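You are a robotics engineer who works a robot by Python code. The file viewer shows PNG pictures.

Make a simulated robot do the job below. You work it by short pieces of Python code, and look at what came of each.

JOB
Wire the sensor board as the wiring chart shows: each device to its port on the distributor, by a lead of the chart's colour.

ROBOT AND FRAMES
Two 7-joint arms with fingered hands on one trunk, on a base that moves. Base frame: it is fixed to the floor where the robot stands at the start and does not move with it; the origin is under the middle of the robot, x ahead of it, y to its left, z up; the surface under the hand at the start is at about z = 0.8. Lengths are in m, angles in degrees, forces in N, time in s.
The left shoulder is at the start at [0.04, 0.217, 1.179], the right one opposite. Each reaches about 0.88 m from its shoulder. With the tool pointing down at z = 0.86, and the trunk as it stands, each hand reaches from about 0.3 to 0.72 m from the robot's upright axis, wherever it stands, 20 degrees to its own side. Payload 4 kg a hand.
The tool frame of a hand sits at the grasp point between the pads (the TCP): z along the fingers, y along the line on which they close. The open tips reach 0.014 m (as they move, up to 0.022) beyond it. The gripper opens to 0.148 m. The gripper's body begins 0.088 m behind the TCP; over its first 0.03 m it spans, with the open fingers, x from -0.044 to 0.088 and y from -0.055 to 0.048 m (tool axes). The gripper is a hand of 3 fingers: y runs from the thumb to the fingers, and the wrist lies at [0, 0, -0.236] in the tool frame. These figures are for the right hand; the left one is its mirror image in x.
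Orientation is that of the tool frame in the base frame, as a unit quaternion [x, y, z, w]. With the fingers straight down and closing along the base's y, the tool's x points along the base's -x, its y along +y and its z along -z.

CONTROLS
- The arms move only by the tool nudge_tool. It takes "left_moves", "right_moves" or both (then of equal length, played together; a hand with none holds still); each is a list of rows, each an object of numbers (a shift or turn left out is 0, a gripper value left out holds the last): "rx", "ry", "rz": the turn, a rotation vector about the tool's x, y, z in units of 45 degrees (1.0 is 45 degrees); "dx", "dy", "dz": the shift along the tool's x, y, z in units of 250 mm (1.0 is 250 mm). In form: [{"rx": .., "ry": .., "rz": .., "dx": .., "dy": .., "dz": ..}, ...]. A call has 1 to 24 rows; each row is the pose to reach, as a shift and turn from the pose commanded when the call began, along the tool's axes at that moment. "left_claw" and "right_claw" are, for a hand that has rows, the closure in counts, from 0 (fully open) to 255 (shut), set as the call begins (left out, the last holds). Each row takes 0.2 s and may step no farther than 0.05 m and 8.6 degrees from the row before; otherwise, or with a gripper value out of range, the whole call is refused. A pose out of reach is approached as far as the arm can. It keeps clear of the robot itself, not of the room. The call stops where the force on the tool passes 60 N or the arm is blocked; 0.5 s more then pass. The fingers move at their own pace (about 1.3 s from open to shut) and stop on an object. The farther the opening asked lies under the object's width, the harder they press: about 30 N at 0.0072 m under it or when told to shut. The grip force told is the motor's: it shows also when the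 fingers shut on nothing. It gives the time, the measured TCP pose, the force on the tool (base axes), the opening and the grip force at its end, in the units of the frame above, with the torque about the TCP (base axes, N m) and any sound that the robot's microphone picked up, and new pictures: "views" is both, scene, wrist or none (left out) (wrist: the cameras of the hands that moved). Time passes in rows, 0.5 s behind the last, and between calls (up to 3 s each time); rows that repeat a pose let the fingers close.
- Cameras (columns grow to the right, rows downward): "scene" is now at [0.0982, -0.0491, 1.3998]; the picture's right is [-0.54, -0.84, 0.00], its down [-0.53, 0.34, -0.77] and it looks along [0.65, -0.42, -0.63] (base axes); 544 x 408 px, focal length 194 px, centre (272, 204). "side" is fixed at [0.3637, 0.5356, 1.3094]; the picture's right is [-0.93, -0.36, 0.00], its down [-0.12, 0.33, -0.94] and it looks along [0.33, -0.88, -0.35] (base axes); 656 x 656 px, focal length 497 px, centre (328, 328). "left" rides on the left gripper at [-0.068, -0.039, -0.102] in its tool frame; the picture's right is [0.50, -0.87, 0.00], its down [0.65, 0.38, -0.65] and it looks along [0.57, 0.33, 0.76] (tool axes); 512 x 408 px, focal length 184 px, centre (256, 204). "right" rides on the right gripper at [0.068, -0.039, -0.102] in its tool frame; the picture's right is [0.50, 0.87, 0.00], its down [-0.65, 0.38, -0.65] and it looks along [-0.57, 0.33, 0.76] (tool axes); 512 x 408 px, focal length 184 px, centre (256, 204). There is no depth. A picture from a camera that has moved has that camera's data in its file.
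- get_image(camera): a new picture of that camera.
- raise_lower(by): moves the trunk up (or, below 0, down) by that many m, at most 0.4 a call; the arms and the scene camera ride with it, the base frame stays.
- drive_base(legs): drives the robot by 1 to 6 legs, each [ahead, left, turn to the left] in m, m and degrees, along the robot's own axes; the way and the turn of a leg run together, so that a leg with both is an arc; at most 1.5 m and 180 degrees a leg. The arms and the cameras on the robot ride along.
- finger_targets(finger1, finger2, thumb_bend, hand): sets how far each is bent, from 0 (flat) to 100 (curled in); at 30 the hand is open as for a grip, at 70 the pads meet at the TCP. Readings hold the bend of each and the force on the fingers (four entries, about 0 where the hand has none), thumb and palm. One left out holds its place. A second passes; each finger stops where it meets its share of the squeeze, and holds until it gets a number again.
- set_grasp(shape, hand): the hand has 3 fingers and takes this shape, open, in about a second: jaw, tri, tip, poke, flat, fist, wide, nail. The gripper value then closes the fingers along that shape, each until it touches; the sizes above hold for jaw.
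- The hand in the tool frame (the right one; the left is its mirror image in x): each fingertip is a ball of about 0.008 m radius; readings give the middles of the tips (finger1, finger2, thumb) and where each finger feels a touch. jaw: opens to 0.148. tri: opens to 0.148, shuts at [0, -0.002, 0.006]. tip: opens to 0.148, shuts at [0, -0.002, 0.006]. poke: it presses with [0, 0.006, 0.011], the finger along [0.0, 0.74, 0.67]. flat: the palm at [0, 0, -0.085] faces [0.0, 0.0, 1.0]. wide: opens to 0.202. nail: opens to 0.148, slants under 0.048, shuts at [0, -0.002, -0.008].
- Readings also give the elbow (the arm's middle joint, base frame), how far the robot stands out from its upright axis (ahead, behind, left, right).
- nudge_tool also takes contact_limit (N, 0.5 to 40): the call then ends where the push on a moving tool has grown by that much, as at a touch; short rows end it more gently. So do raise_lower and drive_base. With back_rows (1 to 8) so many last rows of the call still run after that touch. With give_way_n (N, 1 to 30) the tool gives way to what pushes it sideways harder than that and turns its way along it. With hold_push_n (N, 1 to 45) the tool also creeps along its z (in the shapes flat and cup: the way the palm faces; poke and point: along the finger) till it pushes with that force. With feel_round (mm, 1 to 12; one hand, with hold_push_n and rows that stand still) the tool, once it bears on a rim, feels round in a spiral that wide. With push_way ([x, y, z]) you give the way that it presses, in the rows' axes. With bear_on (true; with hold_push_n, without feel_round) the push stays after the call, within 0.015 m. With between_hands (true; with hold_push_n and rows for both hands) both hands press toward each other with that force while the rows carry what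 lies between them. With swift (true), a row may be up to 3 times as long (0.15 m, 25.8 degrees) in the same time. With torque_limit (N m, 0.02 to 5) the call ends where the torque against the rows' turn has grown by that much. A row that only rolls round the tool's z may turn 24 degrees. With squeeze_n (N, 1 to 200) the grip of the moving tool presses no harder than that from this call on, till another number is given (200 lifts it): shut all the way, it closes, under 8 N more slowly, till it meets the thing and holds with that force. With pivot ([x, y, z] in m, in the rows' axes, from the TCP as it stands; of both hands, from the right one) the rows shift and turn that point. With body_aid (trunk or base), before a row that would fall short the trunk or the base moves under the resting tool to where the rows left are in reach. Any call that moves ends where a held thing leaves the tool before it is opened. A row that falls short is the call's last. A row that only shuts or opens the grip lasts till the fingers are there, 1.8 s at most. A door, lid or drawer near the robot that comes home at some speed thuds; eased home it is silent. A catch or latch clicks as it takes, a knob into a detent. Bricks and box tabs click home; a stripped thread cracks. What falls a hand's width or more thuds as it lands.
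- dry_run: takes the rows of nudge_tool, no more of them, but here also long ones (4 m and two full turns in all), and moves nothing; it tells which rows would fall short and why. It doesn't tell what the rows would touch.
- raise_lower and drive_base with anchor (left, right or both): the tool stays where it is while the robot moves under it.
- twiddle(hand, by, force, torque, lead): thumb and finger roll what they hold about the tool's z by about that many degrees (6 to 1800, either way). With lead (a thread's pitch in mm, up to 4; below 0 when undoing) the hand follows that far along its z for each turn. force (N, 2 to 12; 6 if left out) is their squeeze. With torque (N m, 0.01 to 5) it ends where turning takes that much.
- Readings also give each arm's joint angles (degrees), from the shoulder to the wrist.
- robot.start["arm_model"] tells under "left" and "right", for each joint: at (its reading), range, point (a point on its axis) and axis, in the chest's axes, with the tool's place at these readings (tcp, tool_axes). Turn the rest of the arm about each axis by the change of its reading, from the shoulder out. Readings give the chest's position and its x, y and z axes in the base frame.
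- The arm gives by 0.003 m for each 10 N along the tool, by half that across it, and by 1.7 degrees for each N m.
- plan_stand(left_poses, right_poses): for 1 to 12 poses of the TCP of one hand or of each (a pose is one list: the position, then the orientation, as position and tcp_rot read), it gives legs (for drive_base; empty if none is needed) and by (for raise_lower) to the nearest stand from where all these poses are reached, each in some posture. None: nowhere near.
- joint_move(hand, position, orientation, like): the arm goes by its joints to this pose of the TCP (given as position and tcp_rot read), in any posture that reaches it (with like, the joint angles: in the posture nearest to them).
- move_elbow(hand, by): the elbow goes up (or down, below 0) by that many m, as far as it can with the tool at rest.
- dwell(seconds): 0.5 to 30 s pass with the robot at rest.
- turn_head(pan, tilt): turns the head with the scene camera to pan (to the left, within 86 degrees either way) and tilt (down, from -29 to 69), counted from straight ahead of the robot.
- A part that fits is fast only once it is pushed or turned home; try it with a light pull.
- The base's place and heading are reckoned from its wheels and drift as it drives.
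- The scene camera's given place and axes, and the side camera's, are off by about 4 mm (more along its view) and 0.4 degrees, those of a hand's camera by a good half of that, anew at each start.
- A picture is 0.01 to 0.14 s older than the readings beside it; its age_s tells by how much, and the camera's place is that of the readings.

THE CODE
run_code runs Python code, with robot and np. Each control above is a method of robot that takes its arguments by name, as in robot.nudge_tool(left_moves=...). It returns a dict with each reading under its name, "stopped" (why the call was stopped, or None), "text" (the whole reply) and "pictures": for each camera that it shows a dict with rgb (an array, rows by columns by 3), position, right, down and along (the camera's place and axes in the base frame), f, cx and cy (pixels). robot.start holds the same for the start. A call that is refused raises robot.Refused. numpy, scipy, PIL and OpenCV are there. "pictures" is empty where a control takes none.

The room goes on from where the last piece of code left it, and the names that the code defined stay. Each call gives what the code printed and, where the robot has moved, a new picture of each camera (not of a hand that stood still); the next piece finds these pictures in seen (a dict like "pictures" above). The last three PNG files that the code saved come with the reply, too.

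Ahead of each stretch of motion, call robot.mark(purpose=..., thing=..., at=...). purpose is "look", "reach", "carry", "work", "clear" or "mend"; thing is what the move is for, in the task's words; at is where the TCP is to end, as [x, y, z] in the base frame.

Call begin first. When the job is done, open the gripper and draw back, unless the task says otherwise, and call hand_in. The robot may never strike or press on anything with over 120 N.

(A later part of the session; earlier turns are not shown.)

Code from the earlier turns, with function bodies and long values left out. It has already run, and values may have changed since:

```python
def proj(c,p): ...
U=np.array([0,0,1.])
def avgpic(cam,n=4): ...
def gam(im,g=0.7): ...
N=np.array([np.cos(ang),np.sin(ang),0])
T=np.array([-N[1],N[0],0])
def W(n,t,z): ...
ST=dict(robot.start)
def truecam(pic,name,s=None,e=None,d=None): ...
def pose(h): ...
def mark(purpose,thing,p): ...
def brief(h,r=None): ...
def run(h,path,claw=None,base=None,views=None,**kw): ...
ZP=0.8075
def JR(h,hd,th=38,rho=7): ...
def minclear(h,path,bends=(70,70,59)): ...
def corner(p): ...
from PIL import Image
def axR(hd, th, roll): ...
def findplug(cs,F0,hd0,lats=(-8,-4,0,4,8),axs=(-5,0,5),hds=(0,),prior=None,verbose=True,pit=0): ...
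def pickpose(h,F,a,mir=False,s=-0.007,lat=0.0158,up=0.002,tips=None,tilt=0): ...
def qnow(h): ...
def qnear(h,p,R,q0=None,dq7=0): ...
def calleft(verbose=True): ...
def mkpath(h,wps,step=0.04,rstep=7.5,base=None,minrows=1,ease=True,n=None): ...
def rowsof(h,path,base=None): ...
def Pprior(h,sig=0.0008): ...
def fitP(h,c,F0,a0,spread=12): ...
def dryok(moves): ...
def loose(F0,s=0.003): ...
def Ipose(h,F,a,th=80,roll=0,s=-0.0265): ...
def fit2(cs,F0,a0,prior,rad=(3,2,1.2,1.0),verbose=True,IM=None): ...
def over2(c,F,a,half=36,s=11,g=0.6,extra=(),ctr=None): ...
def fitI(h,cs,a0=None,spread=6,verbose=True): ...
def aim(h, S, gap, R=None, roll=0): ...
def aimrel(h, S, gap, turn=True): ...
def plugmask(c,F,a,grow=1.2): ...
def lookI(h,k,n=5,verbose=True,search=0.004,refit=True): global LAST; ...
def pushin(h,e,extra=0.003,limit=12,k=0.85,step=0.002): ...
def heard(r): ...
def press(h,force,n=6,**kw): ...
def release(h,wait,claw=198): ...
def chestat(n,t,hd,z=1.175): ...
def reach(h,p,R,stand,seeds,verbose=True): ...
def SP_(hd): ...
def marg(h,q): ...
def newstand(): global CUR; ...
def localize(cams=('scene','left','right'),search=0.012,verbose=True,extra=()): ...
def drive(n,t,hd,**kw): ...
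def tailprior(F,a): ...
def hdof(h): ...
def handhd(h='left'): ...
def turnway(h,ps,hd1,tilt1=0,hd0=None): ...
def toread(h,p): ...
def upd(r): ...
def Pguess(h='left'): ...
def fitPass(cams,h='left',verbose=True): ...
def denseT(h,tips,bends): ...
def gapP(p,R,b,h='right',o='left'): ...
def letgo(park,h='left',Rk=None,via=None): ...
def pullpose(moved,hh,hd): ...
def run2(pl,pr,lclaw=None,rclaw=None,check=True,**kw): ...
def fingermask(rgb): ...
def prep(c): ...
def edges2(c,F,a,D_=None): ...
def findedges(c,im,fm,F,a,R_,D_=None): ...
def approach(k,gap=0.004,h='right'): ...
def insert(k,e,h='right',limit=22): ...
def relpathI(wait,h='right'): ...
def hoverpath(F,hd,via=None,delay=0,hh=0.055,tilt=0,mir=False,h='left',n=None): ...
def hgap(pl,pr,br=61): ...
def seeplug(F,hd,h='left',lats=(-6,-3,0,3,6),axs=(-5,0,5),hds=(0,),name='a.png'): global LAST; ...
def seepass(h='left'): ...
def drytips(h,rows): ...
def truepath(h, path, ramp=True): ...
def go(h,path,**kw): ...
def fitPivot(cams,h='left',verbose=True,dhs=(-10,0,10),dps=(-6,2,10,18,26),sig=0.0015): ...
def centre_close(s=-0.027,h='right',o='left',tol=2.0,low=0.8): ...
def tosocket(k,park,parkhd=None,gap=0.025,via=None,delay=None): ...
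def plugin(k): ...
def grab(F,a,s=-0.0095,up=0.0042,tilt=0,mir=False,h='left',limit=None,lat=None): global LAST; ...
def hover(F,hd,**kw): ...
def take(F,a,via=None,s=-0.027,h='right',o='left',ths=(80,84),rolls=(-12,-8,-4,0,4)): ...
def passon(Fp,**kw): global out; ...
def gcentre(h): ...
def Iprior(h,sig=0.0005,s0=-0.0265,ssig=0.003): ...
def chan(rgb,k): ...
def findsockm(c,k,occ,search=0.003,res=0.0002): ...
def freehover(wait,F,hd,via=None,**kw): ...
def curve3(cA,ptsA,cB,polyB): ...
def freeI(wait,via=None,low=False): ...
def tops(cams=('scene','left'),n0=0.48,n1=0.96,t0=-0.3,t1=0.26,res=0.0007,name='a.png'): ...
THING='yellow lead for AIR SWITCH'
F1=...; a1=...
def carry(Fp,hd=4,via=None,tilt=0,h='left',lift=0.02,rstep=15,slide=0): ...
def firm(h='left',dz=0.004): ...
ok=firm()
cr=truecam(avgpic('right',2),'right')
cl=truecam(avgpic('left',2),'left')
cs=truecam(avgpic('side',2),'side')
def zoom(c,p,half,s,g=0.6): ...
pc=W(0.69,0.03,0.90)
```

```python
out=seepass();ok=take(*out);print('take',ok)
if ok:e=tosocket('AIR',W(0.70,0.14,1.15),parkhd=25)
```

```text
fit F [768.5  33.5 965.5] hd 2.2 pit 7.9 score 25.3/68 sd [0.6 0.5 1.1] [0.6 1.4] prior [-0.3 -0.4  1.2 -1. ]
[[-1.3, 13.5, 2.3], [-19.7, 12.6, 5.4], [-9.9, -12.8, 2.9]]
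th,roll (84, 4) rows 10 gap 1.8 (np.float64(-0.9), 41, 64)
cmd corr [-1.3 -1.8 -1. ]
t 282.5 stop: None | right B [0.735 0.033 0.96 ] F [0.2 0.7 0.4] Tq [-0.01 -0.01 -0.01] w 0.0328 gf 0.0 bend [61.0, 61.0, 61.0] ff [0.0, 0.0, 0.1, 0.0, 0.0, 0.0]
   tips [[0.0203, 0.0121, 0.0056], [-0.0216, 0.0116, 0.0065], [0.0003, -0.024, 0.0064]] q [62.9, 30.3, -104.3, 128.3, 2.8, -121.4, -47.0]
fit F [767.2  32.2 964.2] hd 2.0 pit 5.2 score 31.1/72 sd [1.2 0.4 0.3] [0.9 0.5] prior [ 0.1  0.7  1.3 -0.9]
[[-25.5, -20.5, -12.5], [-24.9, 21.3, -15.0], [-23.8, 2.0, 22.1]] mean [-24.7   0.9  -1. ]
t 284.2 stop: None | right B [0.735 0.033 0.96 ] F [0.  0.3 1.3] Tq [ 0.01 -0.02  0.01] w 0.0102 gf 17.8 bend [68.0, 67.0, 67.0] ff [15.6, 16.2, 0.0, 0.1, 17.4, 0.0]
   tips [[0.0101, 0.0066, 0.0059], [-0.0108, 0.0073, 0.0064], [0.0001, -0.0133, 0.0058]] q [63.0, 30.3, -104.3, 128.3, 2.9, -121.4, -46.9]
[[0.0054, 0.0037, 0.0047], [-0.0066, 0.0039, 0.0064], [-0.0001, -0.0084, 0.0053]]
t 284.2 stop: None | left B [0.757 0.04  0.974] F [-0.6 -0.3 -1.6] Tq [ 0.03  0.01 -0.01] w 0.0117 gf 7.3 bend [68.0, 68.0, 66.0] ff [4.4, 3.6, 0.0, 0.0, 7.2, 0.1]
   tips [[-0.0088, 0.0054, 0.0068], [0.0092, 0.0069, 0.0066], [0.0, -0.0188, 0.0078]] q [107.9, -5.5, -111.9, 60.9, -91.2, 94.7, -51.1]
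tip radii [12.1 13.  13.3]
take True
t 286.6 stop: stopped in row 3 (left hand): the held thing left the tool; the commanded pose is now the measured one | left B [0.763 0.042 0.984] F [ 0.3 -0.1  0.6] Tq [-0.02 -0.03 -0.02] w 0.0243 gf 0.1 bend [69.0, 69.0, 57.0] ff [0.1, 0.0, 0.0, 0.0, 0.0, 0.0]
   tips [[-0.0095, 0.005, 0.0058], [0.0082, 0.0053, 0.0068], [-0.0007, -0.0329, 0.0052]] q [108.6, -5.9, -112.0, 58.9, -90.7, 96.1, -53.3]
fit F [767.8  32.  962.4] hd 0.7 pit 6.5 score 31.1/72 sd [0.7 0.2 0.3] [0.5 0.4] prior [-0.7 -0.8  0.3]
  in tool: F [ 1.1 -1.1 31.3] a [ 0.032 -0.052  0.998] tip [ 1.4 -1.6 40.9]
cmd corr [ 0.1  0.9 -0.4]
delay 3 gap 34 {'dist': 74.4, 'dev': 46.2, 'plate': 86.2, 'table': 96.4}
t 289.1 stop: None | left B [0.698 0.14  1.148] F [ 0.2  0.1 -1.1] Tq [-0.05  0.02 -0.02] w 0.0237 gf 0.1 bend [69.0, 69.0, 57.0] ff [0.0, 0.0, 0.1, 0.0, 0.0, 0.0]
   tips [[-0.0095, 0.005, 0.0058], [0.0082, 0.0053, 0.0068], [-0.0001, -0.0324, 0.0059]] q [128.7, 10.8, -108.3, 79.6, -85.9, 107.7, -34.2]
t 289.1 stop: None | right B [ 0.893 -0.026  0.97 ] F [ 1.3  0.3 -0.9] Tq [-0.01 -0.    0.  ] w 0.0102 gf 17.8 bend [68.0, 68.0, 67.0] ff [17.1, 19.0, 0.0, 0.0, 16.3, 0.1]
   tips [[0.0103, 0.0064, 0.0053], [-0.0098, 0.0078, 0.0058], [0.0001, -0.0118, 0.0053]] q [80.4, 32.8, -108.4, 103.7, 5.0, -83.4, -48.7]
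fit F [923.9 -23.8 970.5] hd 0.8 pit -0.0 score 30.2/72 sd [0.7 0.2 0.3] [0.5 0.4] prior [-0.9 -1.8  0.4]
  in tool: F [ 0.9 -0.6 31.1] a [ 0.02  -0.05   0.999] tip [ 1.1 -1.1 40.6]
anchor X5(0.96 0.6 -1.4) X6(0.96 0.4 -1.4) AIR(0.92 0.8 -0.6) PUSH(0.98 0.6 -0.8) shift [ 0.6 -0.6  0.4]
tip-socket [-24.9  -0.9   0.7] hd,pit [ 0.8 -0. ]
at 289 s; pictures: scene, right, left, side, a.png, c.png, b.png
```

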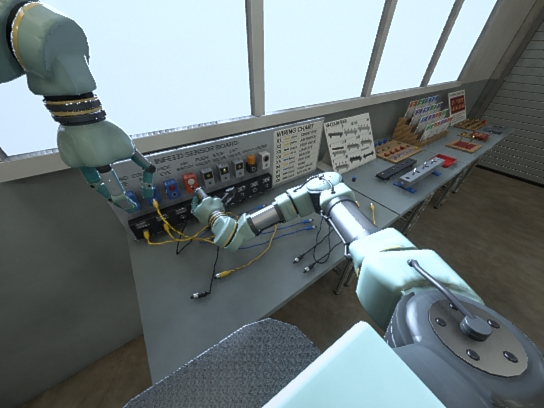

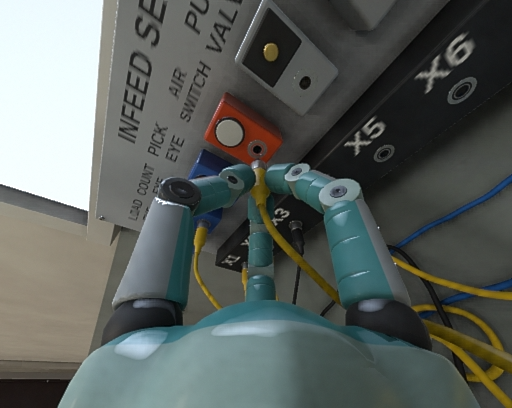

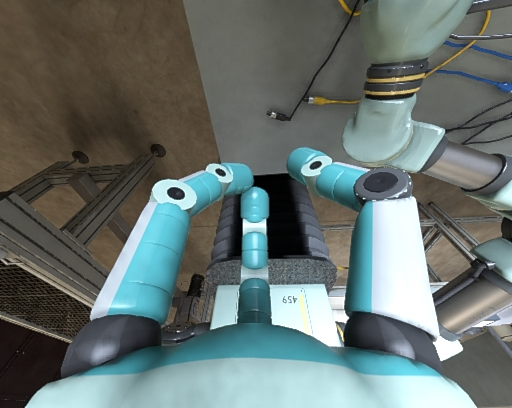

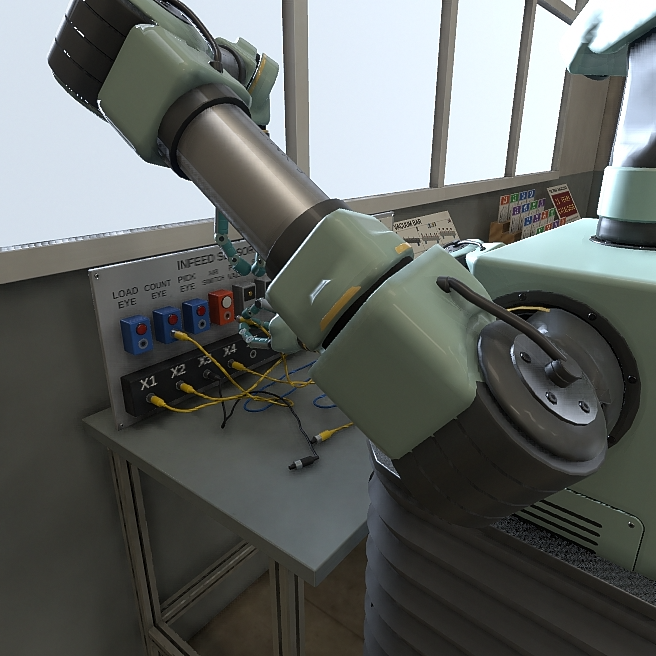

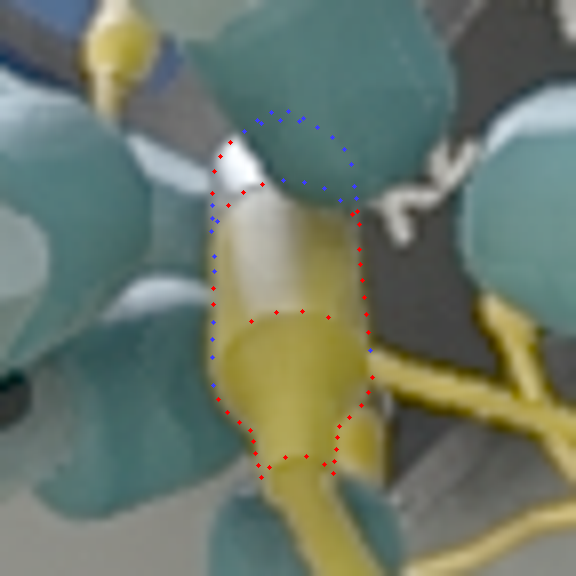

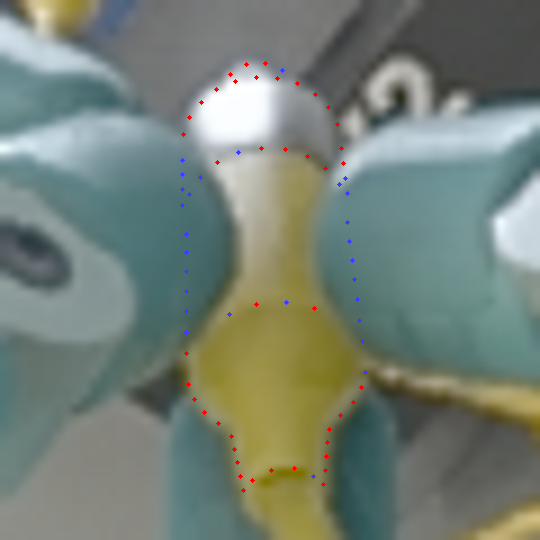

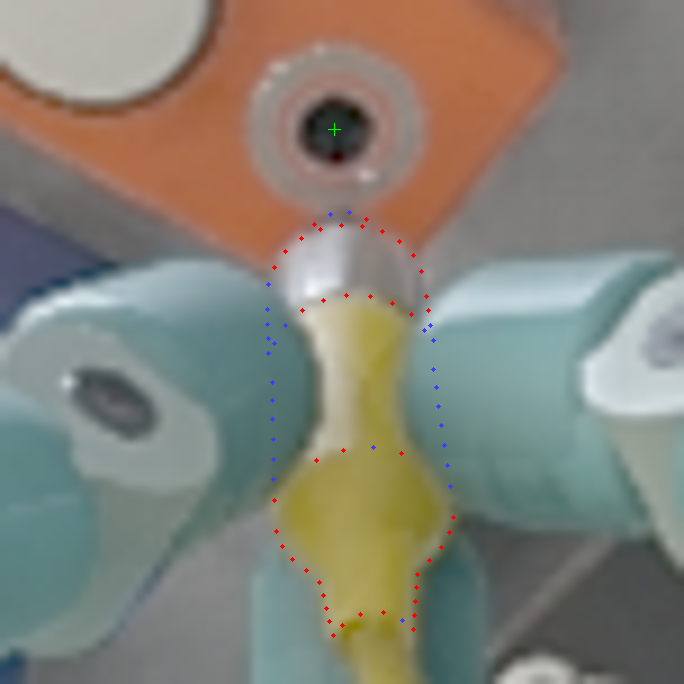

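```python
ok=plugin('AIR');print(ok)
cl=truecam(avgpic('left',3),'left');cs=truecam(avgpic('side',3),'side')
FY,aY=findplug([cs,cl],W(0.677,0.028,ZP),80,lats=(-6,0,6),axs=(-6,0,6))
```

```text
t 290.6 stop: None | right B [ 0.914 -0.022  0.97 ] F [-0.4 -0.2  0.1] Tq [-0.03  0.01  0.01] w 0.0102 gf 17.5 bend [68.0, 68.0, 67.0] ff [17.0, 19.1, 0.0, 0.0, 16.3, 0.1]
   tips [[0.0103, 0.0064, 0.0053], [-0.0098, 0.0078, 0.0058], [0.0001, -0.0118, 0.0053]] q [81.8, 30.3, -109.3, 98.8, 6.2, -81.0, -48.6]
anchor X5(0.97 0.2 1.0) X6(0.96 0.8 0.8) AIR(0.79 -0.4 0.4) PUSH(0.98 0.2 0.0) shift [-1.1 -0.1  0. ]
tip-socket [-3.8  0.8 -0.7] hd,pit [-0.2 -0.2]
t 292.8 stop: None | right B [ 0.928 -0.023  0.971] F [-21.4  -2.    2. ] Tq [-0.01  0.05 -0.04] w 0.0115 gf 25.1 bend [68.0, 68.0, 67.0] ff [27.8, 27.7, 0.1, 0.1, 28.4, 0.1]
   tips [[0.0103, 0.0064, 0.0053], [-0.01, 0.0076, 0.0058], [0.0005, -0.0109, 0.0051]] q [82.2, 28.8, -109.6, 94.1, 5.2, -76.8, -49.0]
['heard: snap']
anchor X5(0.96 1.4 -1.0) PICK(0.92 2.2 -0.8) PUSH(0.97 1.2 -1.0) shift [ 0.5 -1.2  0.6]
tip-socket [10.4 -0.2  0.5] hd,pit [-0.  -0.2]
True
fit F [0.676 0.035 0.811] hd 81.9 pit -1.2 k 0.93 score 71.7/98 sd [0.3 0.5 0.3] [0.6 0.7] prior [ 4.  -1.1  0.2]
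at 293 s; pictures: scene, right, side, a.png, b.png
```

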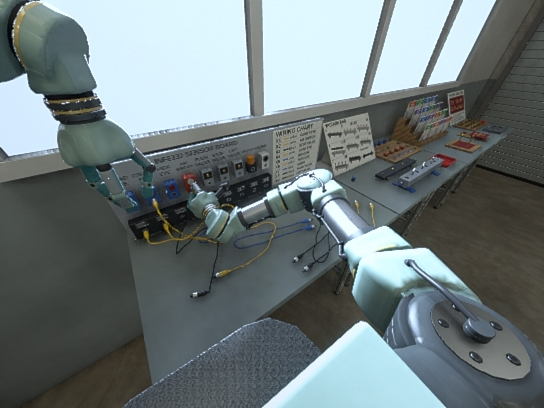

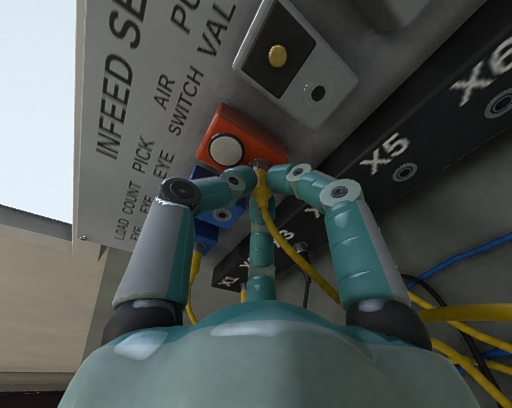

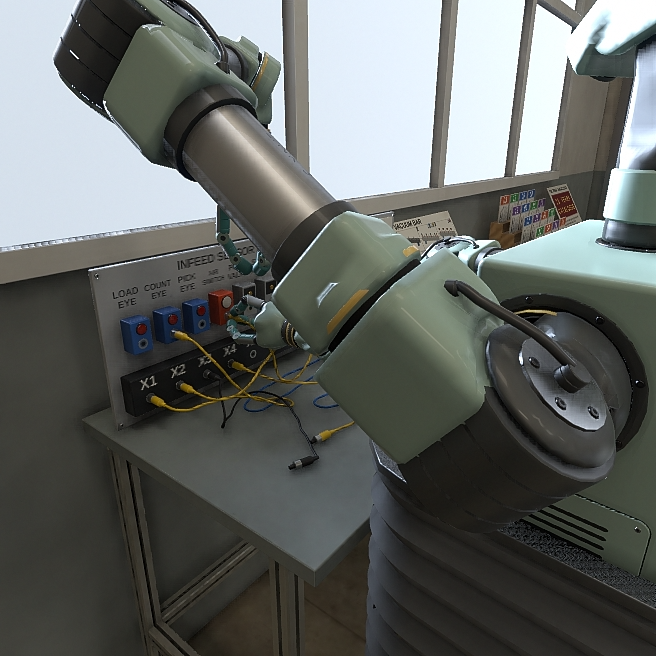

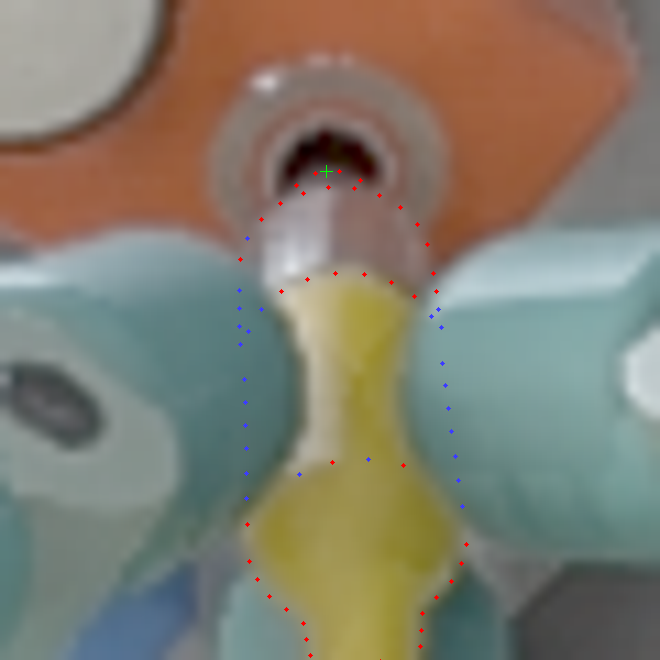

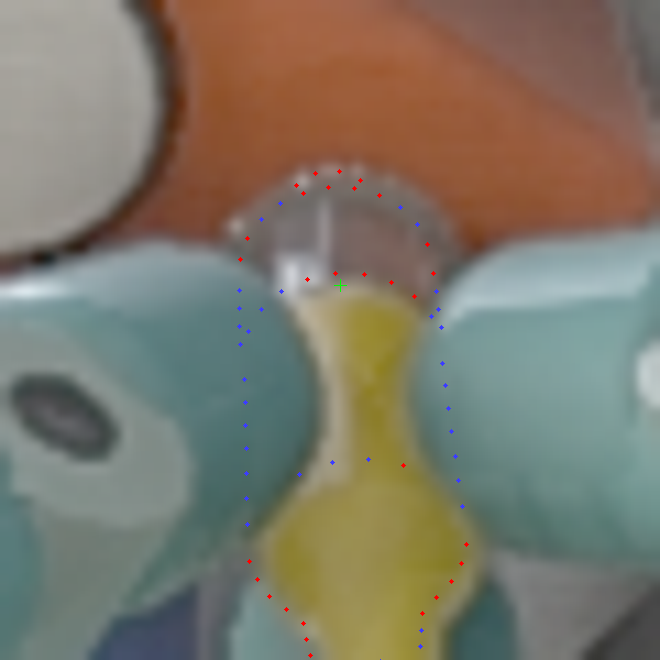

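```python
THING='yellow lead for LOAD EYE'
r=freehover((W(0.77,-0.19,1.02),axR(15,80,0)),W(0.676,0.032,ZP),82)
if r:F1,a1=seeplug(W(0.676,0.032,ZP),82,lats=(-3,0,3),axs=(-3,0,3))
```

```text
cmd corr [-8.7 -0.6  1.4]
left hand would fall short: row 6, 7, 8, 9 (row 6: the arm would meet the other arm; short by 0.03 m and 6.0 degrees; the last pose is in reach with the trunk moved by -0.15 m; with body_aid the robot looks for a place from which the rows are in reach)
left fingertips at the last pose, as now bent (base frame): [[0.643, -0.167, 0.865], [0.635, -0.182, 0.865], [0.672, -0.191, 0.865]]
at 293 s; pictures: scene, side
```

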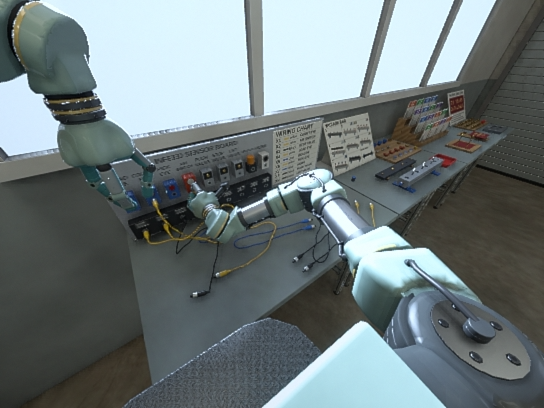

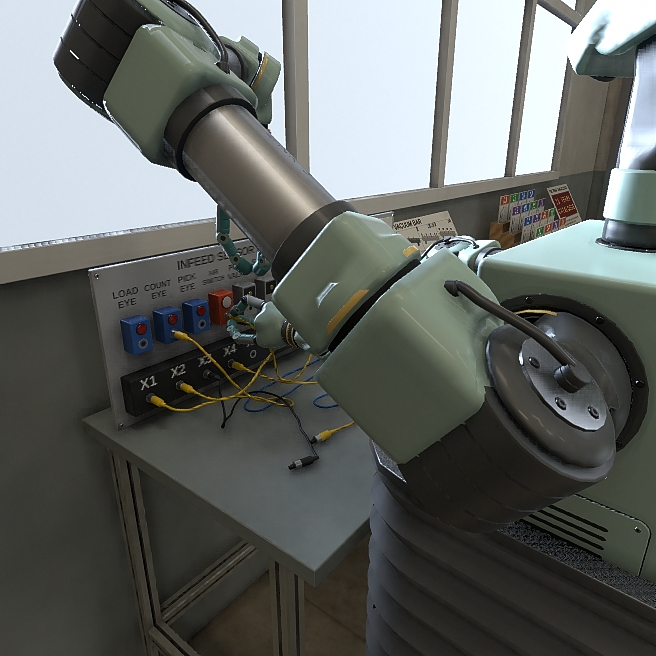

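```python
def freehover(wait,F,hd,via=None,low=False,**kw):
    p,R=pose('right')
    w=[(p-0.034*N+0.002*U,R,0.012)]+([(p-0.10*N+0.008*T+0.008*U,R,0.03),(p-0.16*N+0.01*T+0.03*U,R,0.04)] if low else [(p-0.08*N+0.035*U,R,0.03)])
    pr=[(p-0.007*N,R)]+mkpath('right',w+(via or [])+[wait],step=0.046,base=(p-0.007*N,R))
    pr=truepath('right',pr)
    if pr is None:return None
    pl0,pg,sw=hoverpath(F,hd,**kw)
    for delay in range(0,25-len(pl0)):
        pl=[pose('left')]*delay+pl0
        if min(hgap(pl,pr),hgap(pl[1:],pr),hgap(pl,pr[1:]))>50:break
    else:
        print('one after the other');mark('clear',THING,wait[0]);r=run('right',pr,claw=198);mark('reach',THING,pg)
        return hover(F,hd,**kw)
    print('delay',delay,len(pl),len(pr),minclear('left',pl0));mark('reach',THING,pg)
    r=run2(pl,pr,rclaw=198,**({'swift':True} if sw else {}))
    if r:print(heard(r))
    return r
r=freehover((W(0.77,-0.19,1.02),axR(15,80,0)),W(0.676,0.032,ZP),82)
if r:F1,a1=seeplug(W(0.676,0.032,ZP),82,lats=(-3,0,3),axs=(-3,0,3))
```

```text
cmd corr [-8.7 -0.6  1.4]
delay 6 15 13 {'dist': 230.0, 'dev': 203.5, 'plate': 224.6, 'table': 65.8}
t 296.5 stop: None | left B [0.662 0.025 0.872] F [-0.2 -0.2 -0.1] Tq [-0.01 -0.01 -0.02] w 0.0237 gf 0.2 bend [69.0, 69.0, 57.0] ff [0.1, 0.0, 0.0, 0.0, 0.1, 0.0]
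   tips [[-0.0095, 0.005, 0.0058], [0.0082, 0.0053, 0.0068], [-0.0001, -0.0324, 0.0059]] q [100.4, -4.1, -112.9, 84.9, -99.7, 80.1, 56.7]
t 296.5 stop: None | right B [ 0.77  -0.192  1.019] F [-0.6  0.1 -0.4] Tq [-0.02  0.05  0.  ] w 0.0328 gf 0.0 bend [61.0, 61.0, 61.0] ff [0.0, 0.1, 0.0, 0.0, 0.0, 0.0]
   tips [[0.0205, 0.0134, 0.0057], [-0.0217, 0.013, 0.0054], [-0.0006, -0.0249, 0.0059]] q [94.3, 74.3, -114.5, 124.8, -9.5, -39.7, -63.1]
[]
fit F [674.2  29.8 807.5] hd 81.2 pit -0.8 score 45.2/68 sd [0.3 0.2 0.7] [0.4 0.9] prior [ 0.1 -0.7]
at 297 s; pictures: scene, right, left, side, a.png
```

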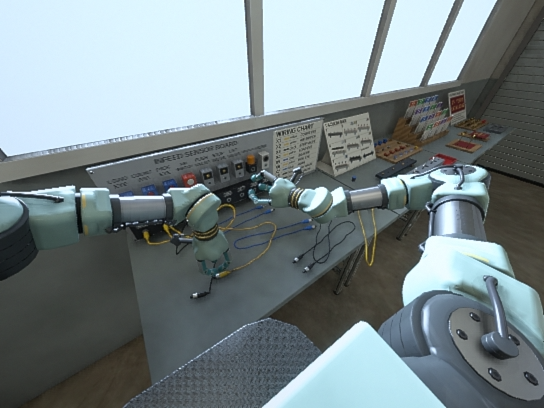

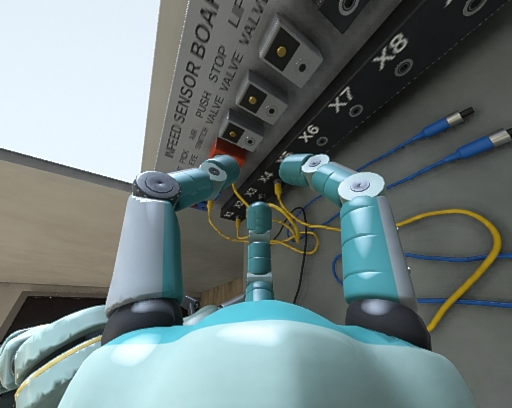

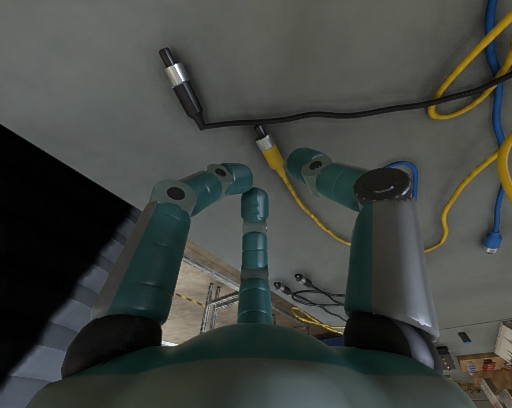

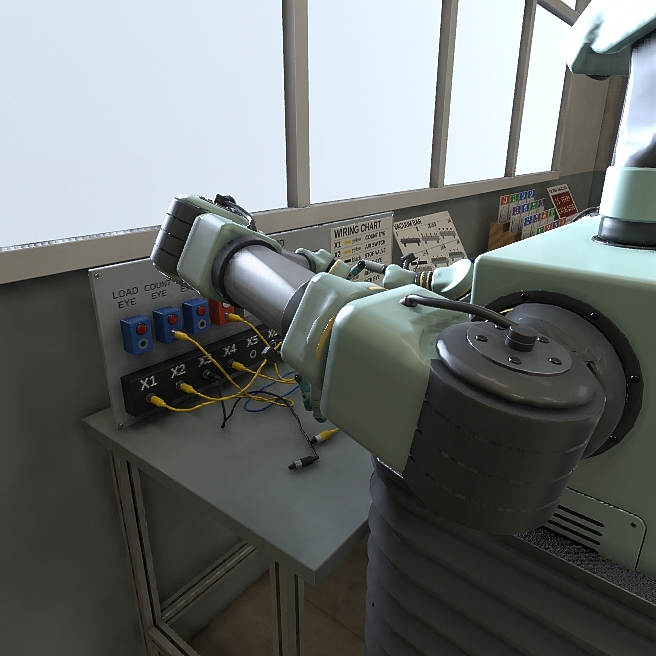

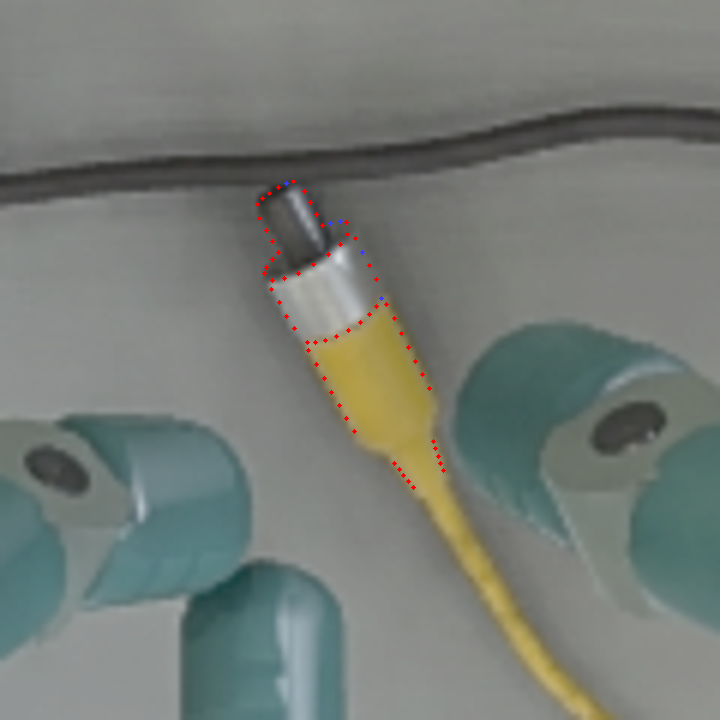

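```python
def pick(F,a,**kw):
    ok=grab(F,a,**kw)
    ff=ST['left_finger forces']
    if not ok and ff[4]>2.5 and ff[0]+ff[1]>1.2:ok=firm(dz=0.003)
    print('pick',ok);return ok
ok=pick(F1,a1,up=0.0046)
if ok:ok=passon(W(0.78,0.16,0.965));print('take',ok)
```

```text
cmd corr [-0.3  1.   0.1]
t 297.9 stop: None | left B [0.662 0.022 0.818] F [-0.3  0.1 -0.1] Tq [-0.02 -0.01 -0.03] w 0.0237 gf 0.1 bend [69.0, 69.0, 57.0] ff [0.0, 0.0, 0.1, 0.0, 0.0, 0.1]
   tips [[-0.0095, 0.005, 0.0058], [0.0082, 0.0053, 0.0068], [-0.0001, -0.0324, 0.0059]] q [94.6, -5.1, -115.6, 82.4, -102.6, 76.3, 57.3]
t 299.3 stop: None | left B [0.662 0.022 0.819] F [0.5 0.5 1.8] Tq [ 0.01 -0.02  0.03] w 0.0128 gf 4.2 bend [68.0, 69.0, 66.0] ff [2.2, 1.8, 0.0, 0.1, 4.2, 0.1]
   tips [[-0.0092, 0.0059, 0.0071], [0.0092, 0.0066, 0.0063], [0.0001, -0.0203, 0.0079]] q [94.7, -5.1, -115.5, 82.4, -102.6, 76.2, 57.3]
[[-0.0086, 0.0, 0.0079], [0.0086, 0.0, 0.0086], [-0.0005, -0.0141, 0.0095]]
pick True
rows 11 hand gap 130 {'dist': 172.5, 'dev': 102.6, 'plate': 128.4, 'table': 14.7}
cmd corr [ 1.7 -0.3  0.4]
t 302.2 stop: None | left B [0.772 0.166 0.973] F [0.3 0.9 0.1] Tq [-0.01 -0.    0.01] w 0.0117 gf 7.5 bend [69.0, 68.0, 66.0] ff [4.5, 3.2, 0.1, 0.1, 7.6, 0.0]
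   tips [[-0.0086, 0.0062, 0.0065], [0.009, 0.0051, 0.0068], [0.0001, -0.0203, 0.0079]] q [111.1, 11.8, -116.4, 76.9, -90.8, 89.4, -52.2]
[[-0.0084, 0.0003, 0.0083], [0.0094, -0.0007, 0.008], [0.0003, -0.0143, 0.0091]] []
fit F [781.1 158.1 965.7] hd 3.3 pit 8.5 score 21.2/68 sd [0.7 0.5 1.3] [0.5 1.4] prior [-0.2 -0.4  0.6 -0.6]
[[-0.7, 13.7, 2.0], [-18.1, 12.4, 4.3], [-9.1, -12.9, 1.6]]
th,roll (80, 4) rows 13 gap 1.7 (np.float64(-1.1), 40, 64)
cmd corr [ 0.9 -1.5 -2.1]
t 305.8 stop: None | right B [0.748 0.156 0.96 ] F [-0.2 -0.7  0.7] Tq [-0.01 -0.    0.02] w 0.0328 gf 0.1 bend [61.0, 61.0, 61.0] ff [0.0, 0.0, 0.0, 0.0, 0.1, 0.0]
   tips [[0.0205, 0.0134, 0.0057], [-0.0217, 0.013, 0.0054], [-0.0006, -0.0249, 0.0059]] q [62.8, 11.0, -100.1, 116.8, 14.5, -127.3, -47.9]
fit F [783.  159.4 964.6] hd 4.4 pit 2.1 score 28.8/72 sd [1.3 0.5 0.5] [1.1 0.8] prior [ 0.   0.3  0.7 -1.2]
[[-29.8, -21.7, -14.3], [-29.6, 20.4, -16.7], [-28.0, 1.9, 22.5]] mean [-29.1   0.2  -2. ]
t 306.4 stop: None | right B [0.751 0.157 0.963] F [ 0.8 -0.1 -0.4] Tq [ 0.01 -0.01 -0.01] w 0.0328 gf 0.0 bend [61.0, 61.0, 61.0] ff [0.0, 0.0, 0.1, 0.0, 0.1, 0.1]
   tips [[0.0205, 0.0134, 0.0057], [-0.0217, 0.013, 0.0054], [-0.0006, -0.0249, 0.0059]] q [63.3, 11.0, -99.8, 116.7, 14.8, -127.0, -48.1]
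fit F [782.9 160.4 963.8] hd 5.8 pit 0.7 score 27.1/72 sd [1.3 0.5 0.5] [1.  0.8] prior [-0.  -0.1  1.  -1.2]
[[-26.6, -21.5, -12.1], [-25.2, 20.6, -14.6], [-25.0, 2.1, 24.7]] mean [-25.6   0.4   0.1]
t 308.3 stop: None | right B [0.751 0.157 0.963] F [0.9 0.1 0.3] Tq [-0.01 -0.01  0.01] w 0.0105 gf 17.6 bend [68.0, 67.0, 67.0] ff [16.6, 17.6, 0.0, 0.0, 16.8, 0.1]
   tips [[0.0102, 0.0058, 0.0055], [-0.0131, 0.0068, 0.0057], [0.0012, -0.0124, 0.005]] q [63.3, 11.0, -99.9, 116.6, 14.8, -126.9, -48.1]
[[0.0059, 0.0032, 0.0061], [-0.0076, 0.0043, 0.0051], [0.0003, -0.0069, 0.005]]
t 308.3 stop: None | left B [0.772 0.167 0.975] F [-1.6 -0.9  0.6] Tq [0.   0.02 0.02] w 0.0112 gf 10.3 bend [69.0, 69.0, 66.0] ff [4.8, 6.4, 0.0, 0.0, 8.6, 0.1]
   tips [[-0.0085, 0.0058, 0.0065], [0.0094, 0.0057, 0.0065], [0.0001, -0.0203, 0.0079]] q [111.4, 11.7, -116.4, 77.0, -90.7, 89.7, -52.2]
tip radii [11.7 14.8 12.5]
take True
at 308 s; pictures: scene, right, left, side, b.png, c.png, a.png
```

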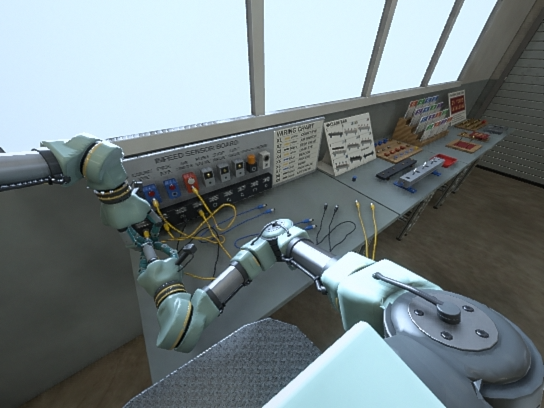

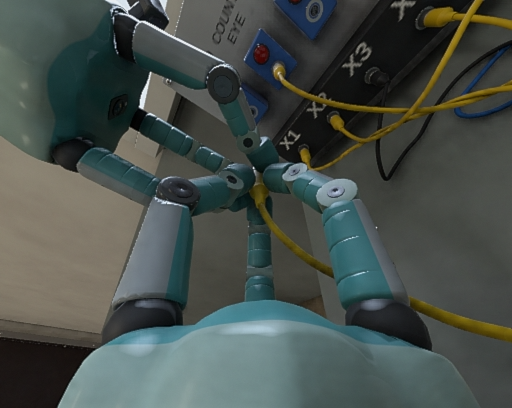

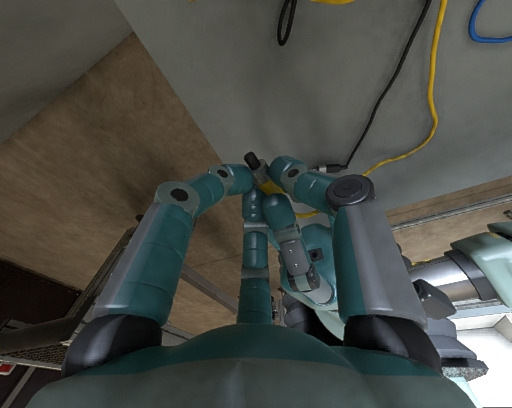

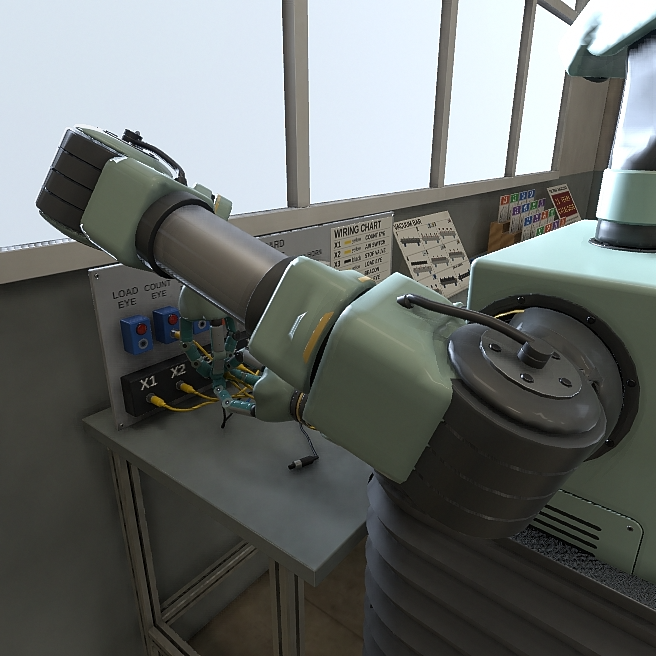

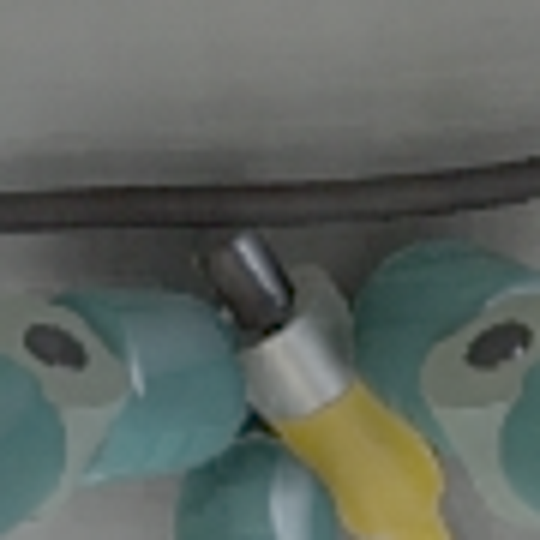

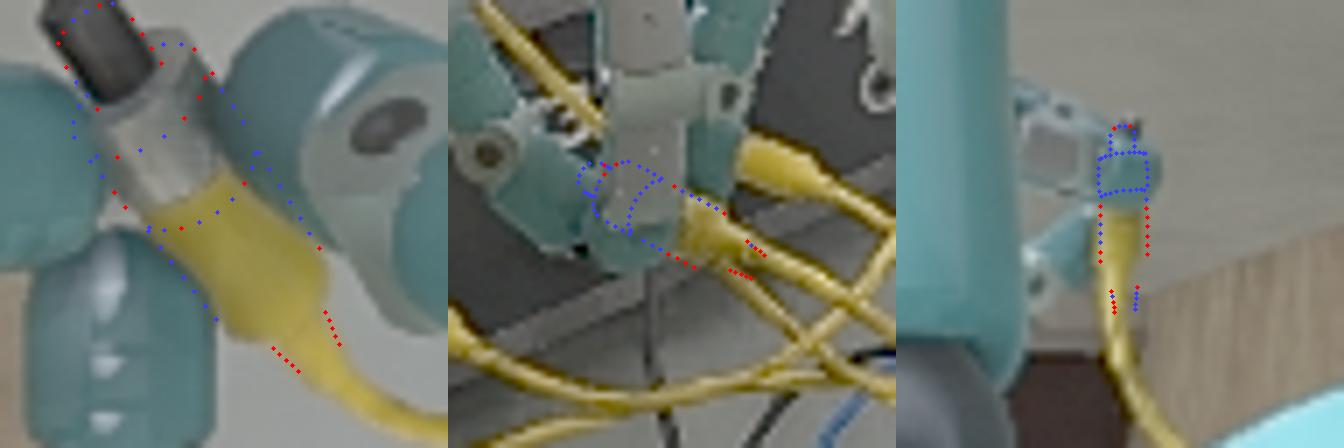

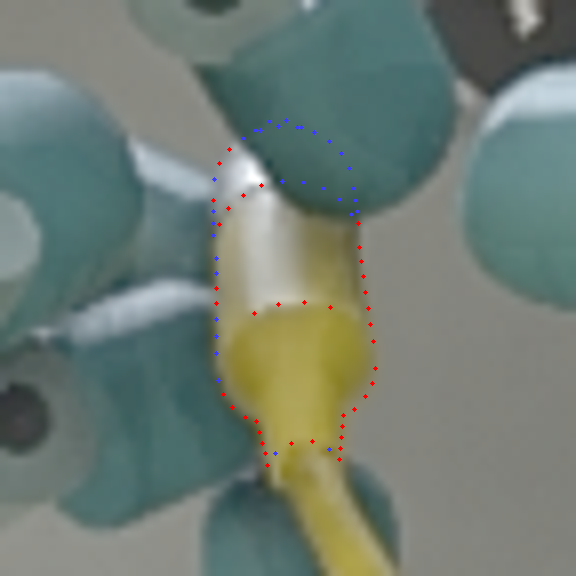

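```python
import inspect
e=tosocket('LOAD',W(0.70,0.25,1.15),parkhd=25)
print(e)
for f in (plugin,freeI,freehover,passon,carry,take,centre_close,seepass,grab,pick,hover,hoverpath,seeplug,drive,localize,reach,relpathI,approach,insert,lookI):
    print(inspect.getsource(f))
```

```text
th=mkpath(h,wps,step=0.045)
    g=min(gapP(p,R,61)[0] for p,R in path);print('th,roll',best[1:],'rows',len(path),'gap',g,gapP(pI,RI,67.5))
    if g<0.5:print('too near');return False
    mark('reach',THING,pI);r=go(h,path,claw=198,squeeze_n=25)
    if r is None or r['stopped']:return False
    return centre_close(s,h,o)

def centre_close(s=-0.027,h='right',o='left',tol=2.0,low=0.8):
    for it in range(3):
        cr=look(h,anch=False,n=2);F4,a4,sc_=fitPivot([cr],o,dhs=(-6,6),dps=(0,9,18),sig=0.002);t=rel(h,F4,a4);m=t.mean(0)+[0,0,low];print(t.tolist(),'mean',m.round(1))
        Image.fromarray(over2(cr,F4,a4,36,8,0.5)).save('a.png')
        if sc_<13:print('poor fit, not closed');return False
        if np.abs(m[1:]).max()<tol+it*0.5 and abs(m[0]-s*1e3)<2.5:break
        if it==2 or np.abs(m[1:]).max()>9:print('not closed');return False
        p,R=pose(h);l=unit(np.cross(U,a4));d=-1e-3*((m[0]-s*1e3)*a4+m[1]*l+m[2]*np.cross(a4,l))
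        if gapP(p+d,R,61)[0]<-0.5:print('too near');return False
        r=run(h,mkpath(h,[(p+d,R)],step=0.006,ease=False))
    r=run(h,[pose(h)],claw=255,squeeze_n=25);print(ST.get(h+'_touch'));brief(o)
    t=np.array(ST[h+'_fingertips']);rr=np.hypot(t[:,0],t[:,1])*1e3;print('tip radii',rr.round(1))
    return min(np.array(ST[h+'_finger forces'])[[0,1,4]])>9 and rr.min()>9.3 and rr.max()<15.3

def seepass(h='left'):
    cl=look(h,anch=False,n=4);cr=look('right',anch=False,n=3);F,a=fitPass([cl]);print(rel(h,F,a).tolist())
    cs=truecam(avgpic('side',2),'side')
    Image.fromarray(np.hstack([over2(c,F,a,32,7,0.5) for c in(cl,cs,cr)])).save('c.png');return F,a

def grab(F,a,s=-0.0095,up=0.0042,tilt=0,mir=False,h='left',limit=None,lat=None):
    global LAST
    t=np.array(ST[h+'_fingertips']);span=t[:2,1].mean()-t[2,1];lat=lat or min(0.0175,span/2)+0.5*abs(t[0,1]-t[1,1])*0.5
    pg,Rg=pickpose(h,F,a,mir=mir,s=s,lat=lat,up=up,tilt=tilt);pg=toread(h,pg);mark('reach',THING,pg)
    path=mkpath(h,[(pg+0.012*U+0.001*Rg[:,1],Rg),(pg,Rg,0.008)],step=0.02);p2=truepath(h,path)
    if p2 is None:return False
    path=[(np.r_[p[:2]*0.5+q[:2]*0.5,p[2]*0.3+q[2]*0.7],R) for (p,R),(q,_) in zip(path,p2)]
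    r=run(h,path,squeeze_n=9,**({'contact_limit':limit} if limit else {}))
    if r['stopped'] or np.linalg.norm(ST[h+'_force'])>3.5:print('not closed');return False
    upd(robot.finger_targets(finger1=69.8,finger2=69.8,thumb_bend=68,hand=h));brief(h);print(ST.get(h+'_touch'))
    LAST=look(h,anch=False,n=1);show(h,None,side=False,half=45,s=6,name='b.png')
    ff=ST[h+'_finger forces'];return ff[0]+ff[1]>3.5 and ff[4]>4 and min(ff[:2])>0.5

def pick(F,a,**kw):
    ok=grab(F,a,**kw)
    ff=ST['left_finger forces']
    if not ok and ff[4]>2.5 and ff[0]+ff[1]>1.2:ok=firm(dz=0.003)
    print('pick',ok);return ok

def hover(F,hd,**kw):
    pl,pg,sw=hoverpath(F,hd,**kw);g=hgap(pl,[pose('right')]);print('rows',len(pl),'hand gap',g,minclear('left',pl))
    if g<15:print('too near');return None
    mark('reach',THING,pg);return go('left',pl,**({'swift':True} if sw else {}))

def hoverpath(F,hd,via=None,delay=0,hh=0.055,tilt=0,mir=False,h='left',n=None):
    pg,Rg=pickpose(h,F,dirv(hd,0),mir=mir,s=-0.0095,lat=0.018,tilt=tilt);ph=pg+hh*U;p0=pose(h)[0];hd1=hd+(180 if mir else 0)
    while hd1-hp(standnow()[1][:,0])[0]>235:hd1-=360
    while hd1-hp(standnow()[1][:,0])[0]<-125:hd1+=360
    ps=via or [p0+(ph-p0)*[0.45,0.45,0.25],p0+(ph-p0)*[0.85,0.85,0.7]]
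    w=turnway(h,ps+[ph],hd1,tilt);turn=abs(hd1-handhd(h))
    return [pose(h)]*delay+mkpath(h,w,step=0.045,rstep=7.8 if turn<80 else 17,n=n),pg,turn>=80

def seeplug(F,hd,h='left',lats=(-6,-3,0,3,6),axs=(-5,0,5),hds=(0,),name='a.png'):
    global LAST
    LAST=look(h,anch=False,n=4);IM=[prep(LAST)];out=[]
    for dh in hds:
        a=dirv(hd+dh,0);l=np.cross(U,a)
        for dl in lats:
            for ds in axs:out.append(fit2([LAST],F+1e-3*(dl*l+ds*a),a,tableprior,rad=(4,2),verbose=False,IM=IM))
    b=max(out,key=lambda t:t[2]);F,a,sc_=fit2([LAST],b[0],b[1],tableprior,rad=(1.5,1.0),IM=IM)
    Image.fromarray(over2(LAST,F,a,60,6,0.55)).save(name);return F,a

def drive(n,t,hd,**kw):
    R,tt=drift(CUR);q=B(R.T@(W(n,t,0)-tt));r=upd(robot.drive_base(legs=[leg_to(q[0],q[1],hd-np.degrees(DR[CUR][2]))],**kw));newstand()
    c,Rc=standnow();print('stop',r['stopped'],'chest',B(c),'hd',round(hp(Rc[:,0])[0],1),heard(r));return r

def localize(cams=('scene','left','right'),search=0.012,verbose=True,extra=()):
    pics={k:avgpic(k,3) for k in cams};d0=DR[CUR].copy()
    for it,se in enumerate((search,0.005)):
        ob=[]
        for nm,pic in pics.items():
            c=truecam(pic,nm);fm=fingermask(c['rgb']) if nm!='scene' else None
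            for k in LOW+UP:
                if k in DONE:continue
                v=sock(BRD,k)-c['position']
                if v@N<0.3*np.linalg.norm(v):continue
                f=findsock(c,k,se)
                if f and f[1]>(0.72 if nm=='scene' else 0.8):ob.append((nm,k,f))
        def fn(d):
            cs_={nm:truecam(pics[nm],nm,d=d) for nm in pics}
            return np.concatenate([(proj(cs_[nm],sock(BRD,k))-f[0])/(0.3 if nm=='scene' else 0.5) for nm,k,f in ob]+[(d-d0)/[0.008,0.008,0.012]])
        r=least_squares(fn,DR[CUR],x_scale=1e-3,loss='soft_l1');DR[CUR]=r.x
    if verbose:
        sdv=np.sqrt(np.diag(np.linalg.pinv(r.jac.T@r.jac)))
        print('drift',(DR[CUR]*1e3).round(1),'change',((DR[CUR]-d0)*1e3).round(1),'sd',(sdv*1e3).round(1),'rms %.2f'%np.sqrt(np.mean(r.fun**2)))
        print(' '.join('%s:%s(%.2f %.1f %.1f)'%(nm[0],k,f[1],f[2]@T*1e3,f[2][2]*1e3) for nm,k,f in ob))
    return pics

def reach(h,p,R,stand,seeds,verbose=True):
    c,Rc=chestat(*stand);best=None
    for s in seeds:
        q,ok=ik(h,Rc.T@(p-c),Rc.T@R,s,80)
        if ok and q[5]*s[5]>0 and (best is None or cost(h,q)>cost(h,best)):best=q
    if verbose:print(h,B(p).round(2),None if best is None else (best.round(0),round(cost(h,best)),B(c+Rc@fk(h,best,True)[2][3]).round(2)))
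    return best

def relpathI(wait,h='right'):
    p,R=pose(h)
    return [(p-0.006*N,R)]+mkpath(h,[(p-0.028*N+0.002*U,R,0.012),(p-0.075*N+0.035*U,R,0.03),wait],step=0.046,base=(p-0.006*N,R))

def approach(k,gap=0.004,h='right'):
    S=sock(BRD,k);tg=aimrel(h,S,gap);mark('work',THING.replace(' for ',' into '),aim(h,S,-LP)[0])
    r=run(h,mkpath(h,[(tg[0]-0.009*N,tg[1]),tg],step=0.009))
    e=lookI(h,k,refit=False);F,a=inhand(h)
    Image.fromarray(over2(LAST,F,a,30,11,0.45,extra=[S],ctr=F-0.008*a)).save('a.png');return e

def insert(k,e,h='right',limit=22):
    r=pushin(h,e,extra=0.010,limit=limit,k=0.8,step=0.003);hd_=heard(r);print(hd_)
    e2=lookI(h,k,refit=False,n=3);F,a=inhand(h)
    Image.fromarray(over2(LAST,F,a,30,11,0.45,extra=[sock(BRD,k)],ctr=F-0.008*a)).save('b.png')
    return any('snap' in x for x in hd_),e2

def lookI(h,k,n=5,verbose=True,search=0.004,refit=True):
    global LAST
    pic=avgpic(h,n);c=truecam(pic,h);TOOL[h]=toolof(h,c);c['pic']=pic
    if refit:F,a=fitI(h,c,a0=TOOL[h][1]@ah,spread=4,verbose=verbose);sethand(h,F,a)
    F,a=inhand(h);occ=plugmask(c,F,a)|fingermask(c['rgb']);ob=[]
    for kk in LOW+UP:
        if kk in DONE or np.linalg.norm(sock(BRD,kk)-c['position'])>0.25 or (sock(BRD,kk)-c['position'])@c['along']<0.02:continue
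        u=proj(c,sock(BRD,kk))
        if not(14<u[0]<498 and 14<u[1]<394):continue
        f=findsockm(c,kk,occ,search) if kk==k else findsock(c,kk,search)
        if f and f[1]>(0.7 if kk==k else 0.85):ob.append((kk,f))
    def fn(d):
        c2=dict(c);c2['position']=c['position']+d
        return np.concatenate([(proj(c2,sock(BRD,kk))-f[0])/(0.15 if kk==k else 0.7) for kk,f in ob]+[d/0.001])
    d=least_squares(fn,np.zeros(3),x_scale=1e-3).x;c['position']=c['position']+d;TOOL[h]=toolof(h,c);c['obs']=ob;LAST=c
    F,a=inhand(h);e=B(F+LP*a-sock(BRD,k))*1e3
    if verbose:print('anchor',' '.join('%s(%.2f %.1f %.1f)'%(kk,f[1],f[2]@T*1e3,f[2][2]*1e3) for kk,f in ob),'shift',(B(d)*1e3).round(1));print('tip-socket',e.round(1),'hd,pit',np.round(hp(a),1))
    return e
at 314 s; pictures: scene, right, left, side, c.png, b.png
```

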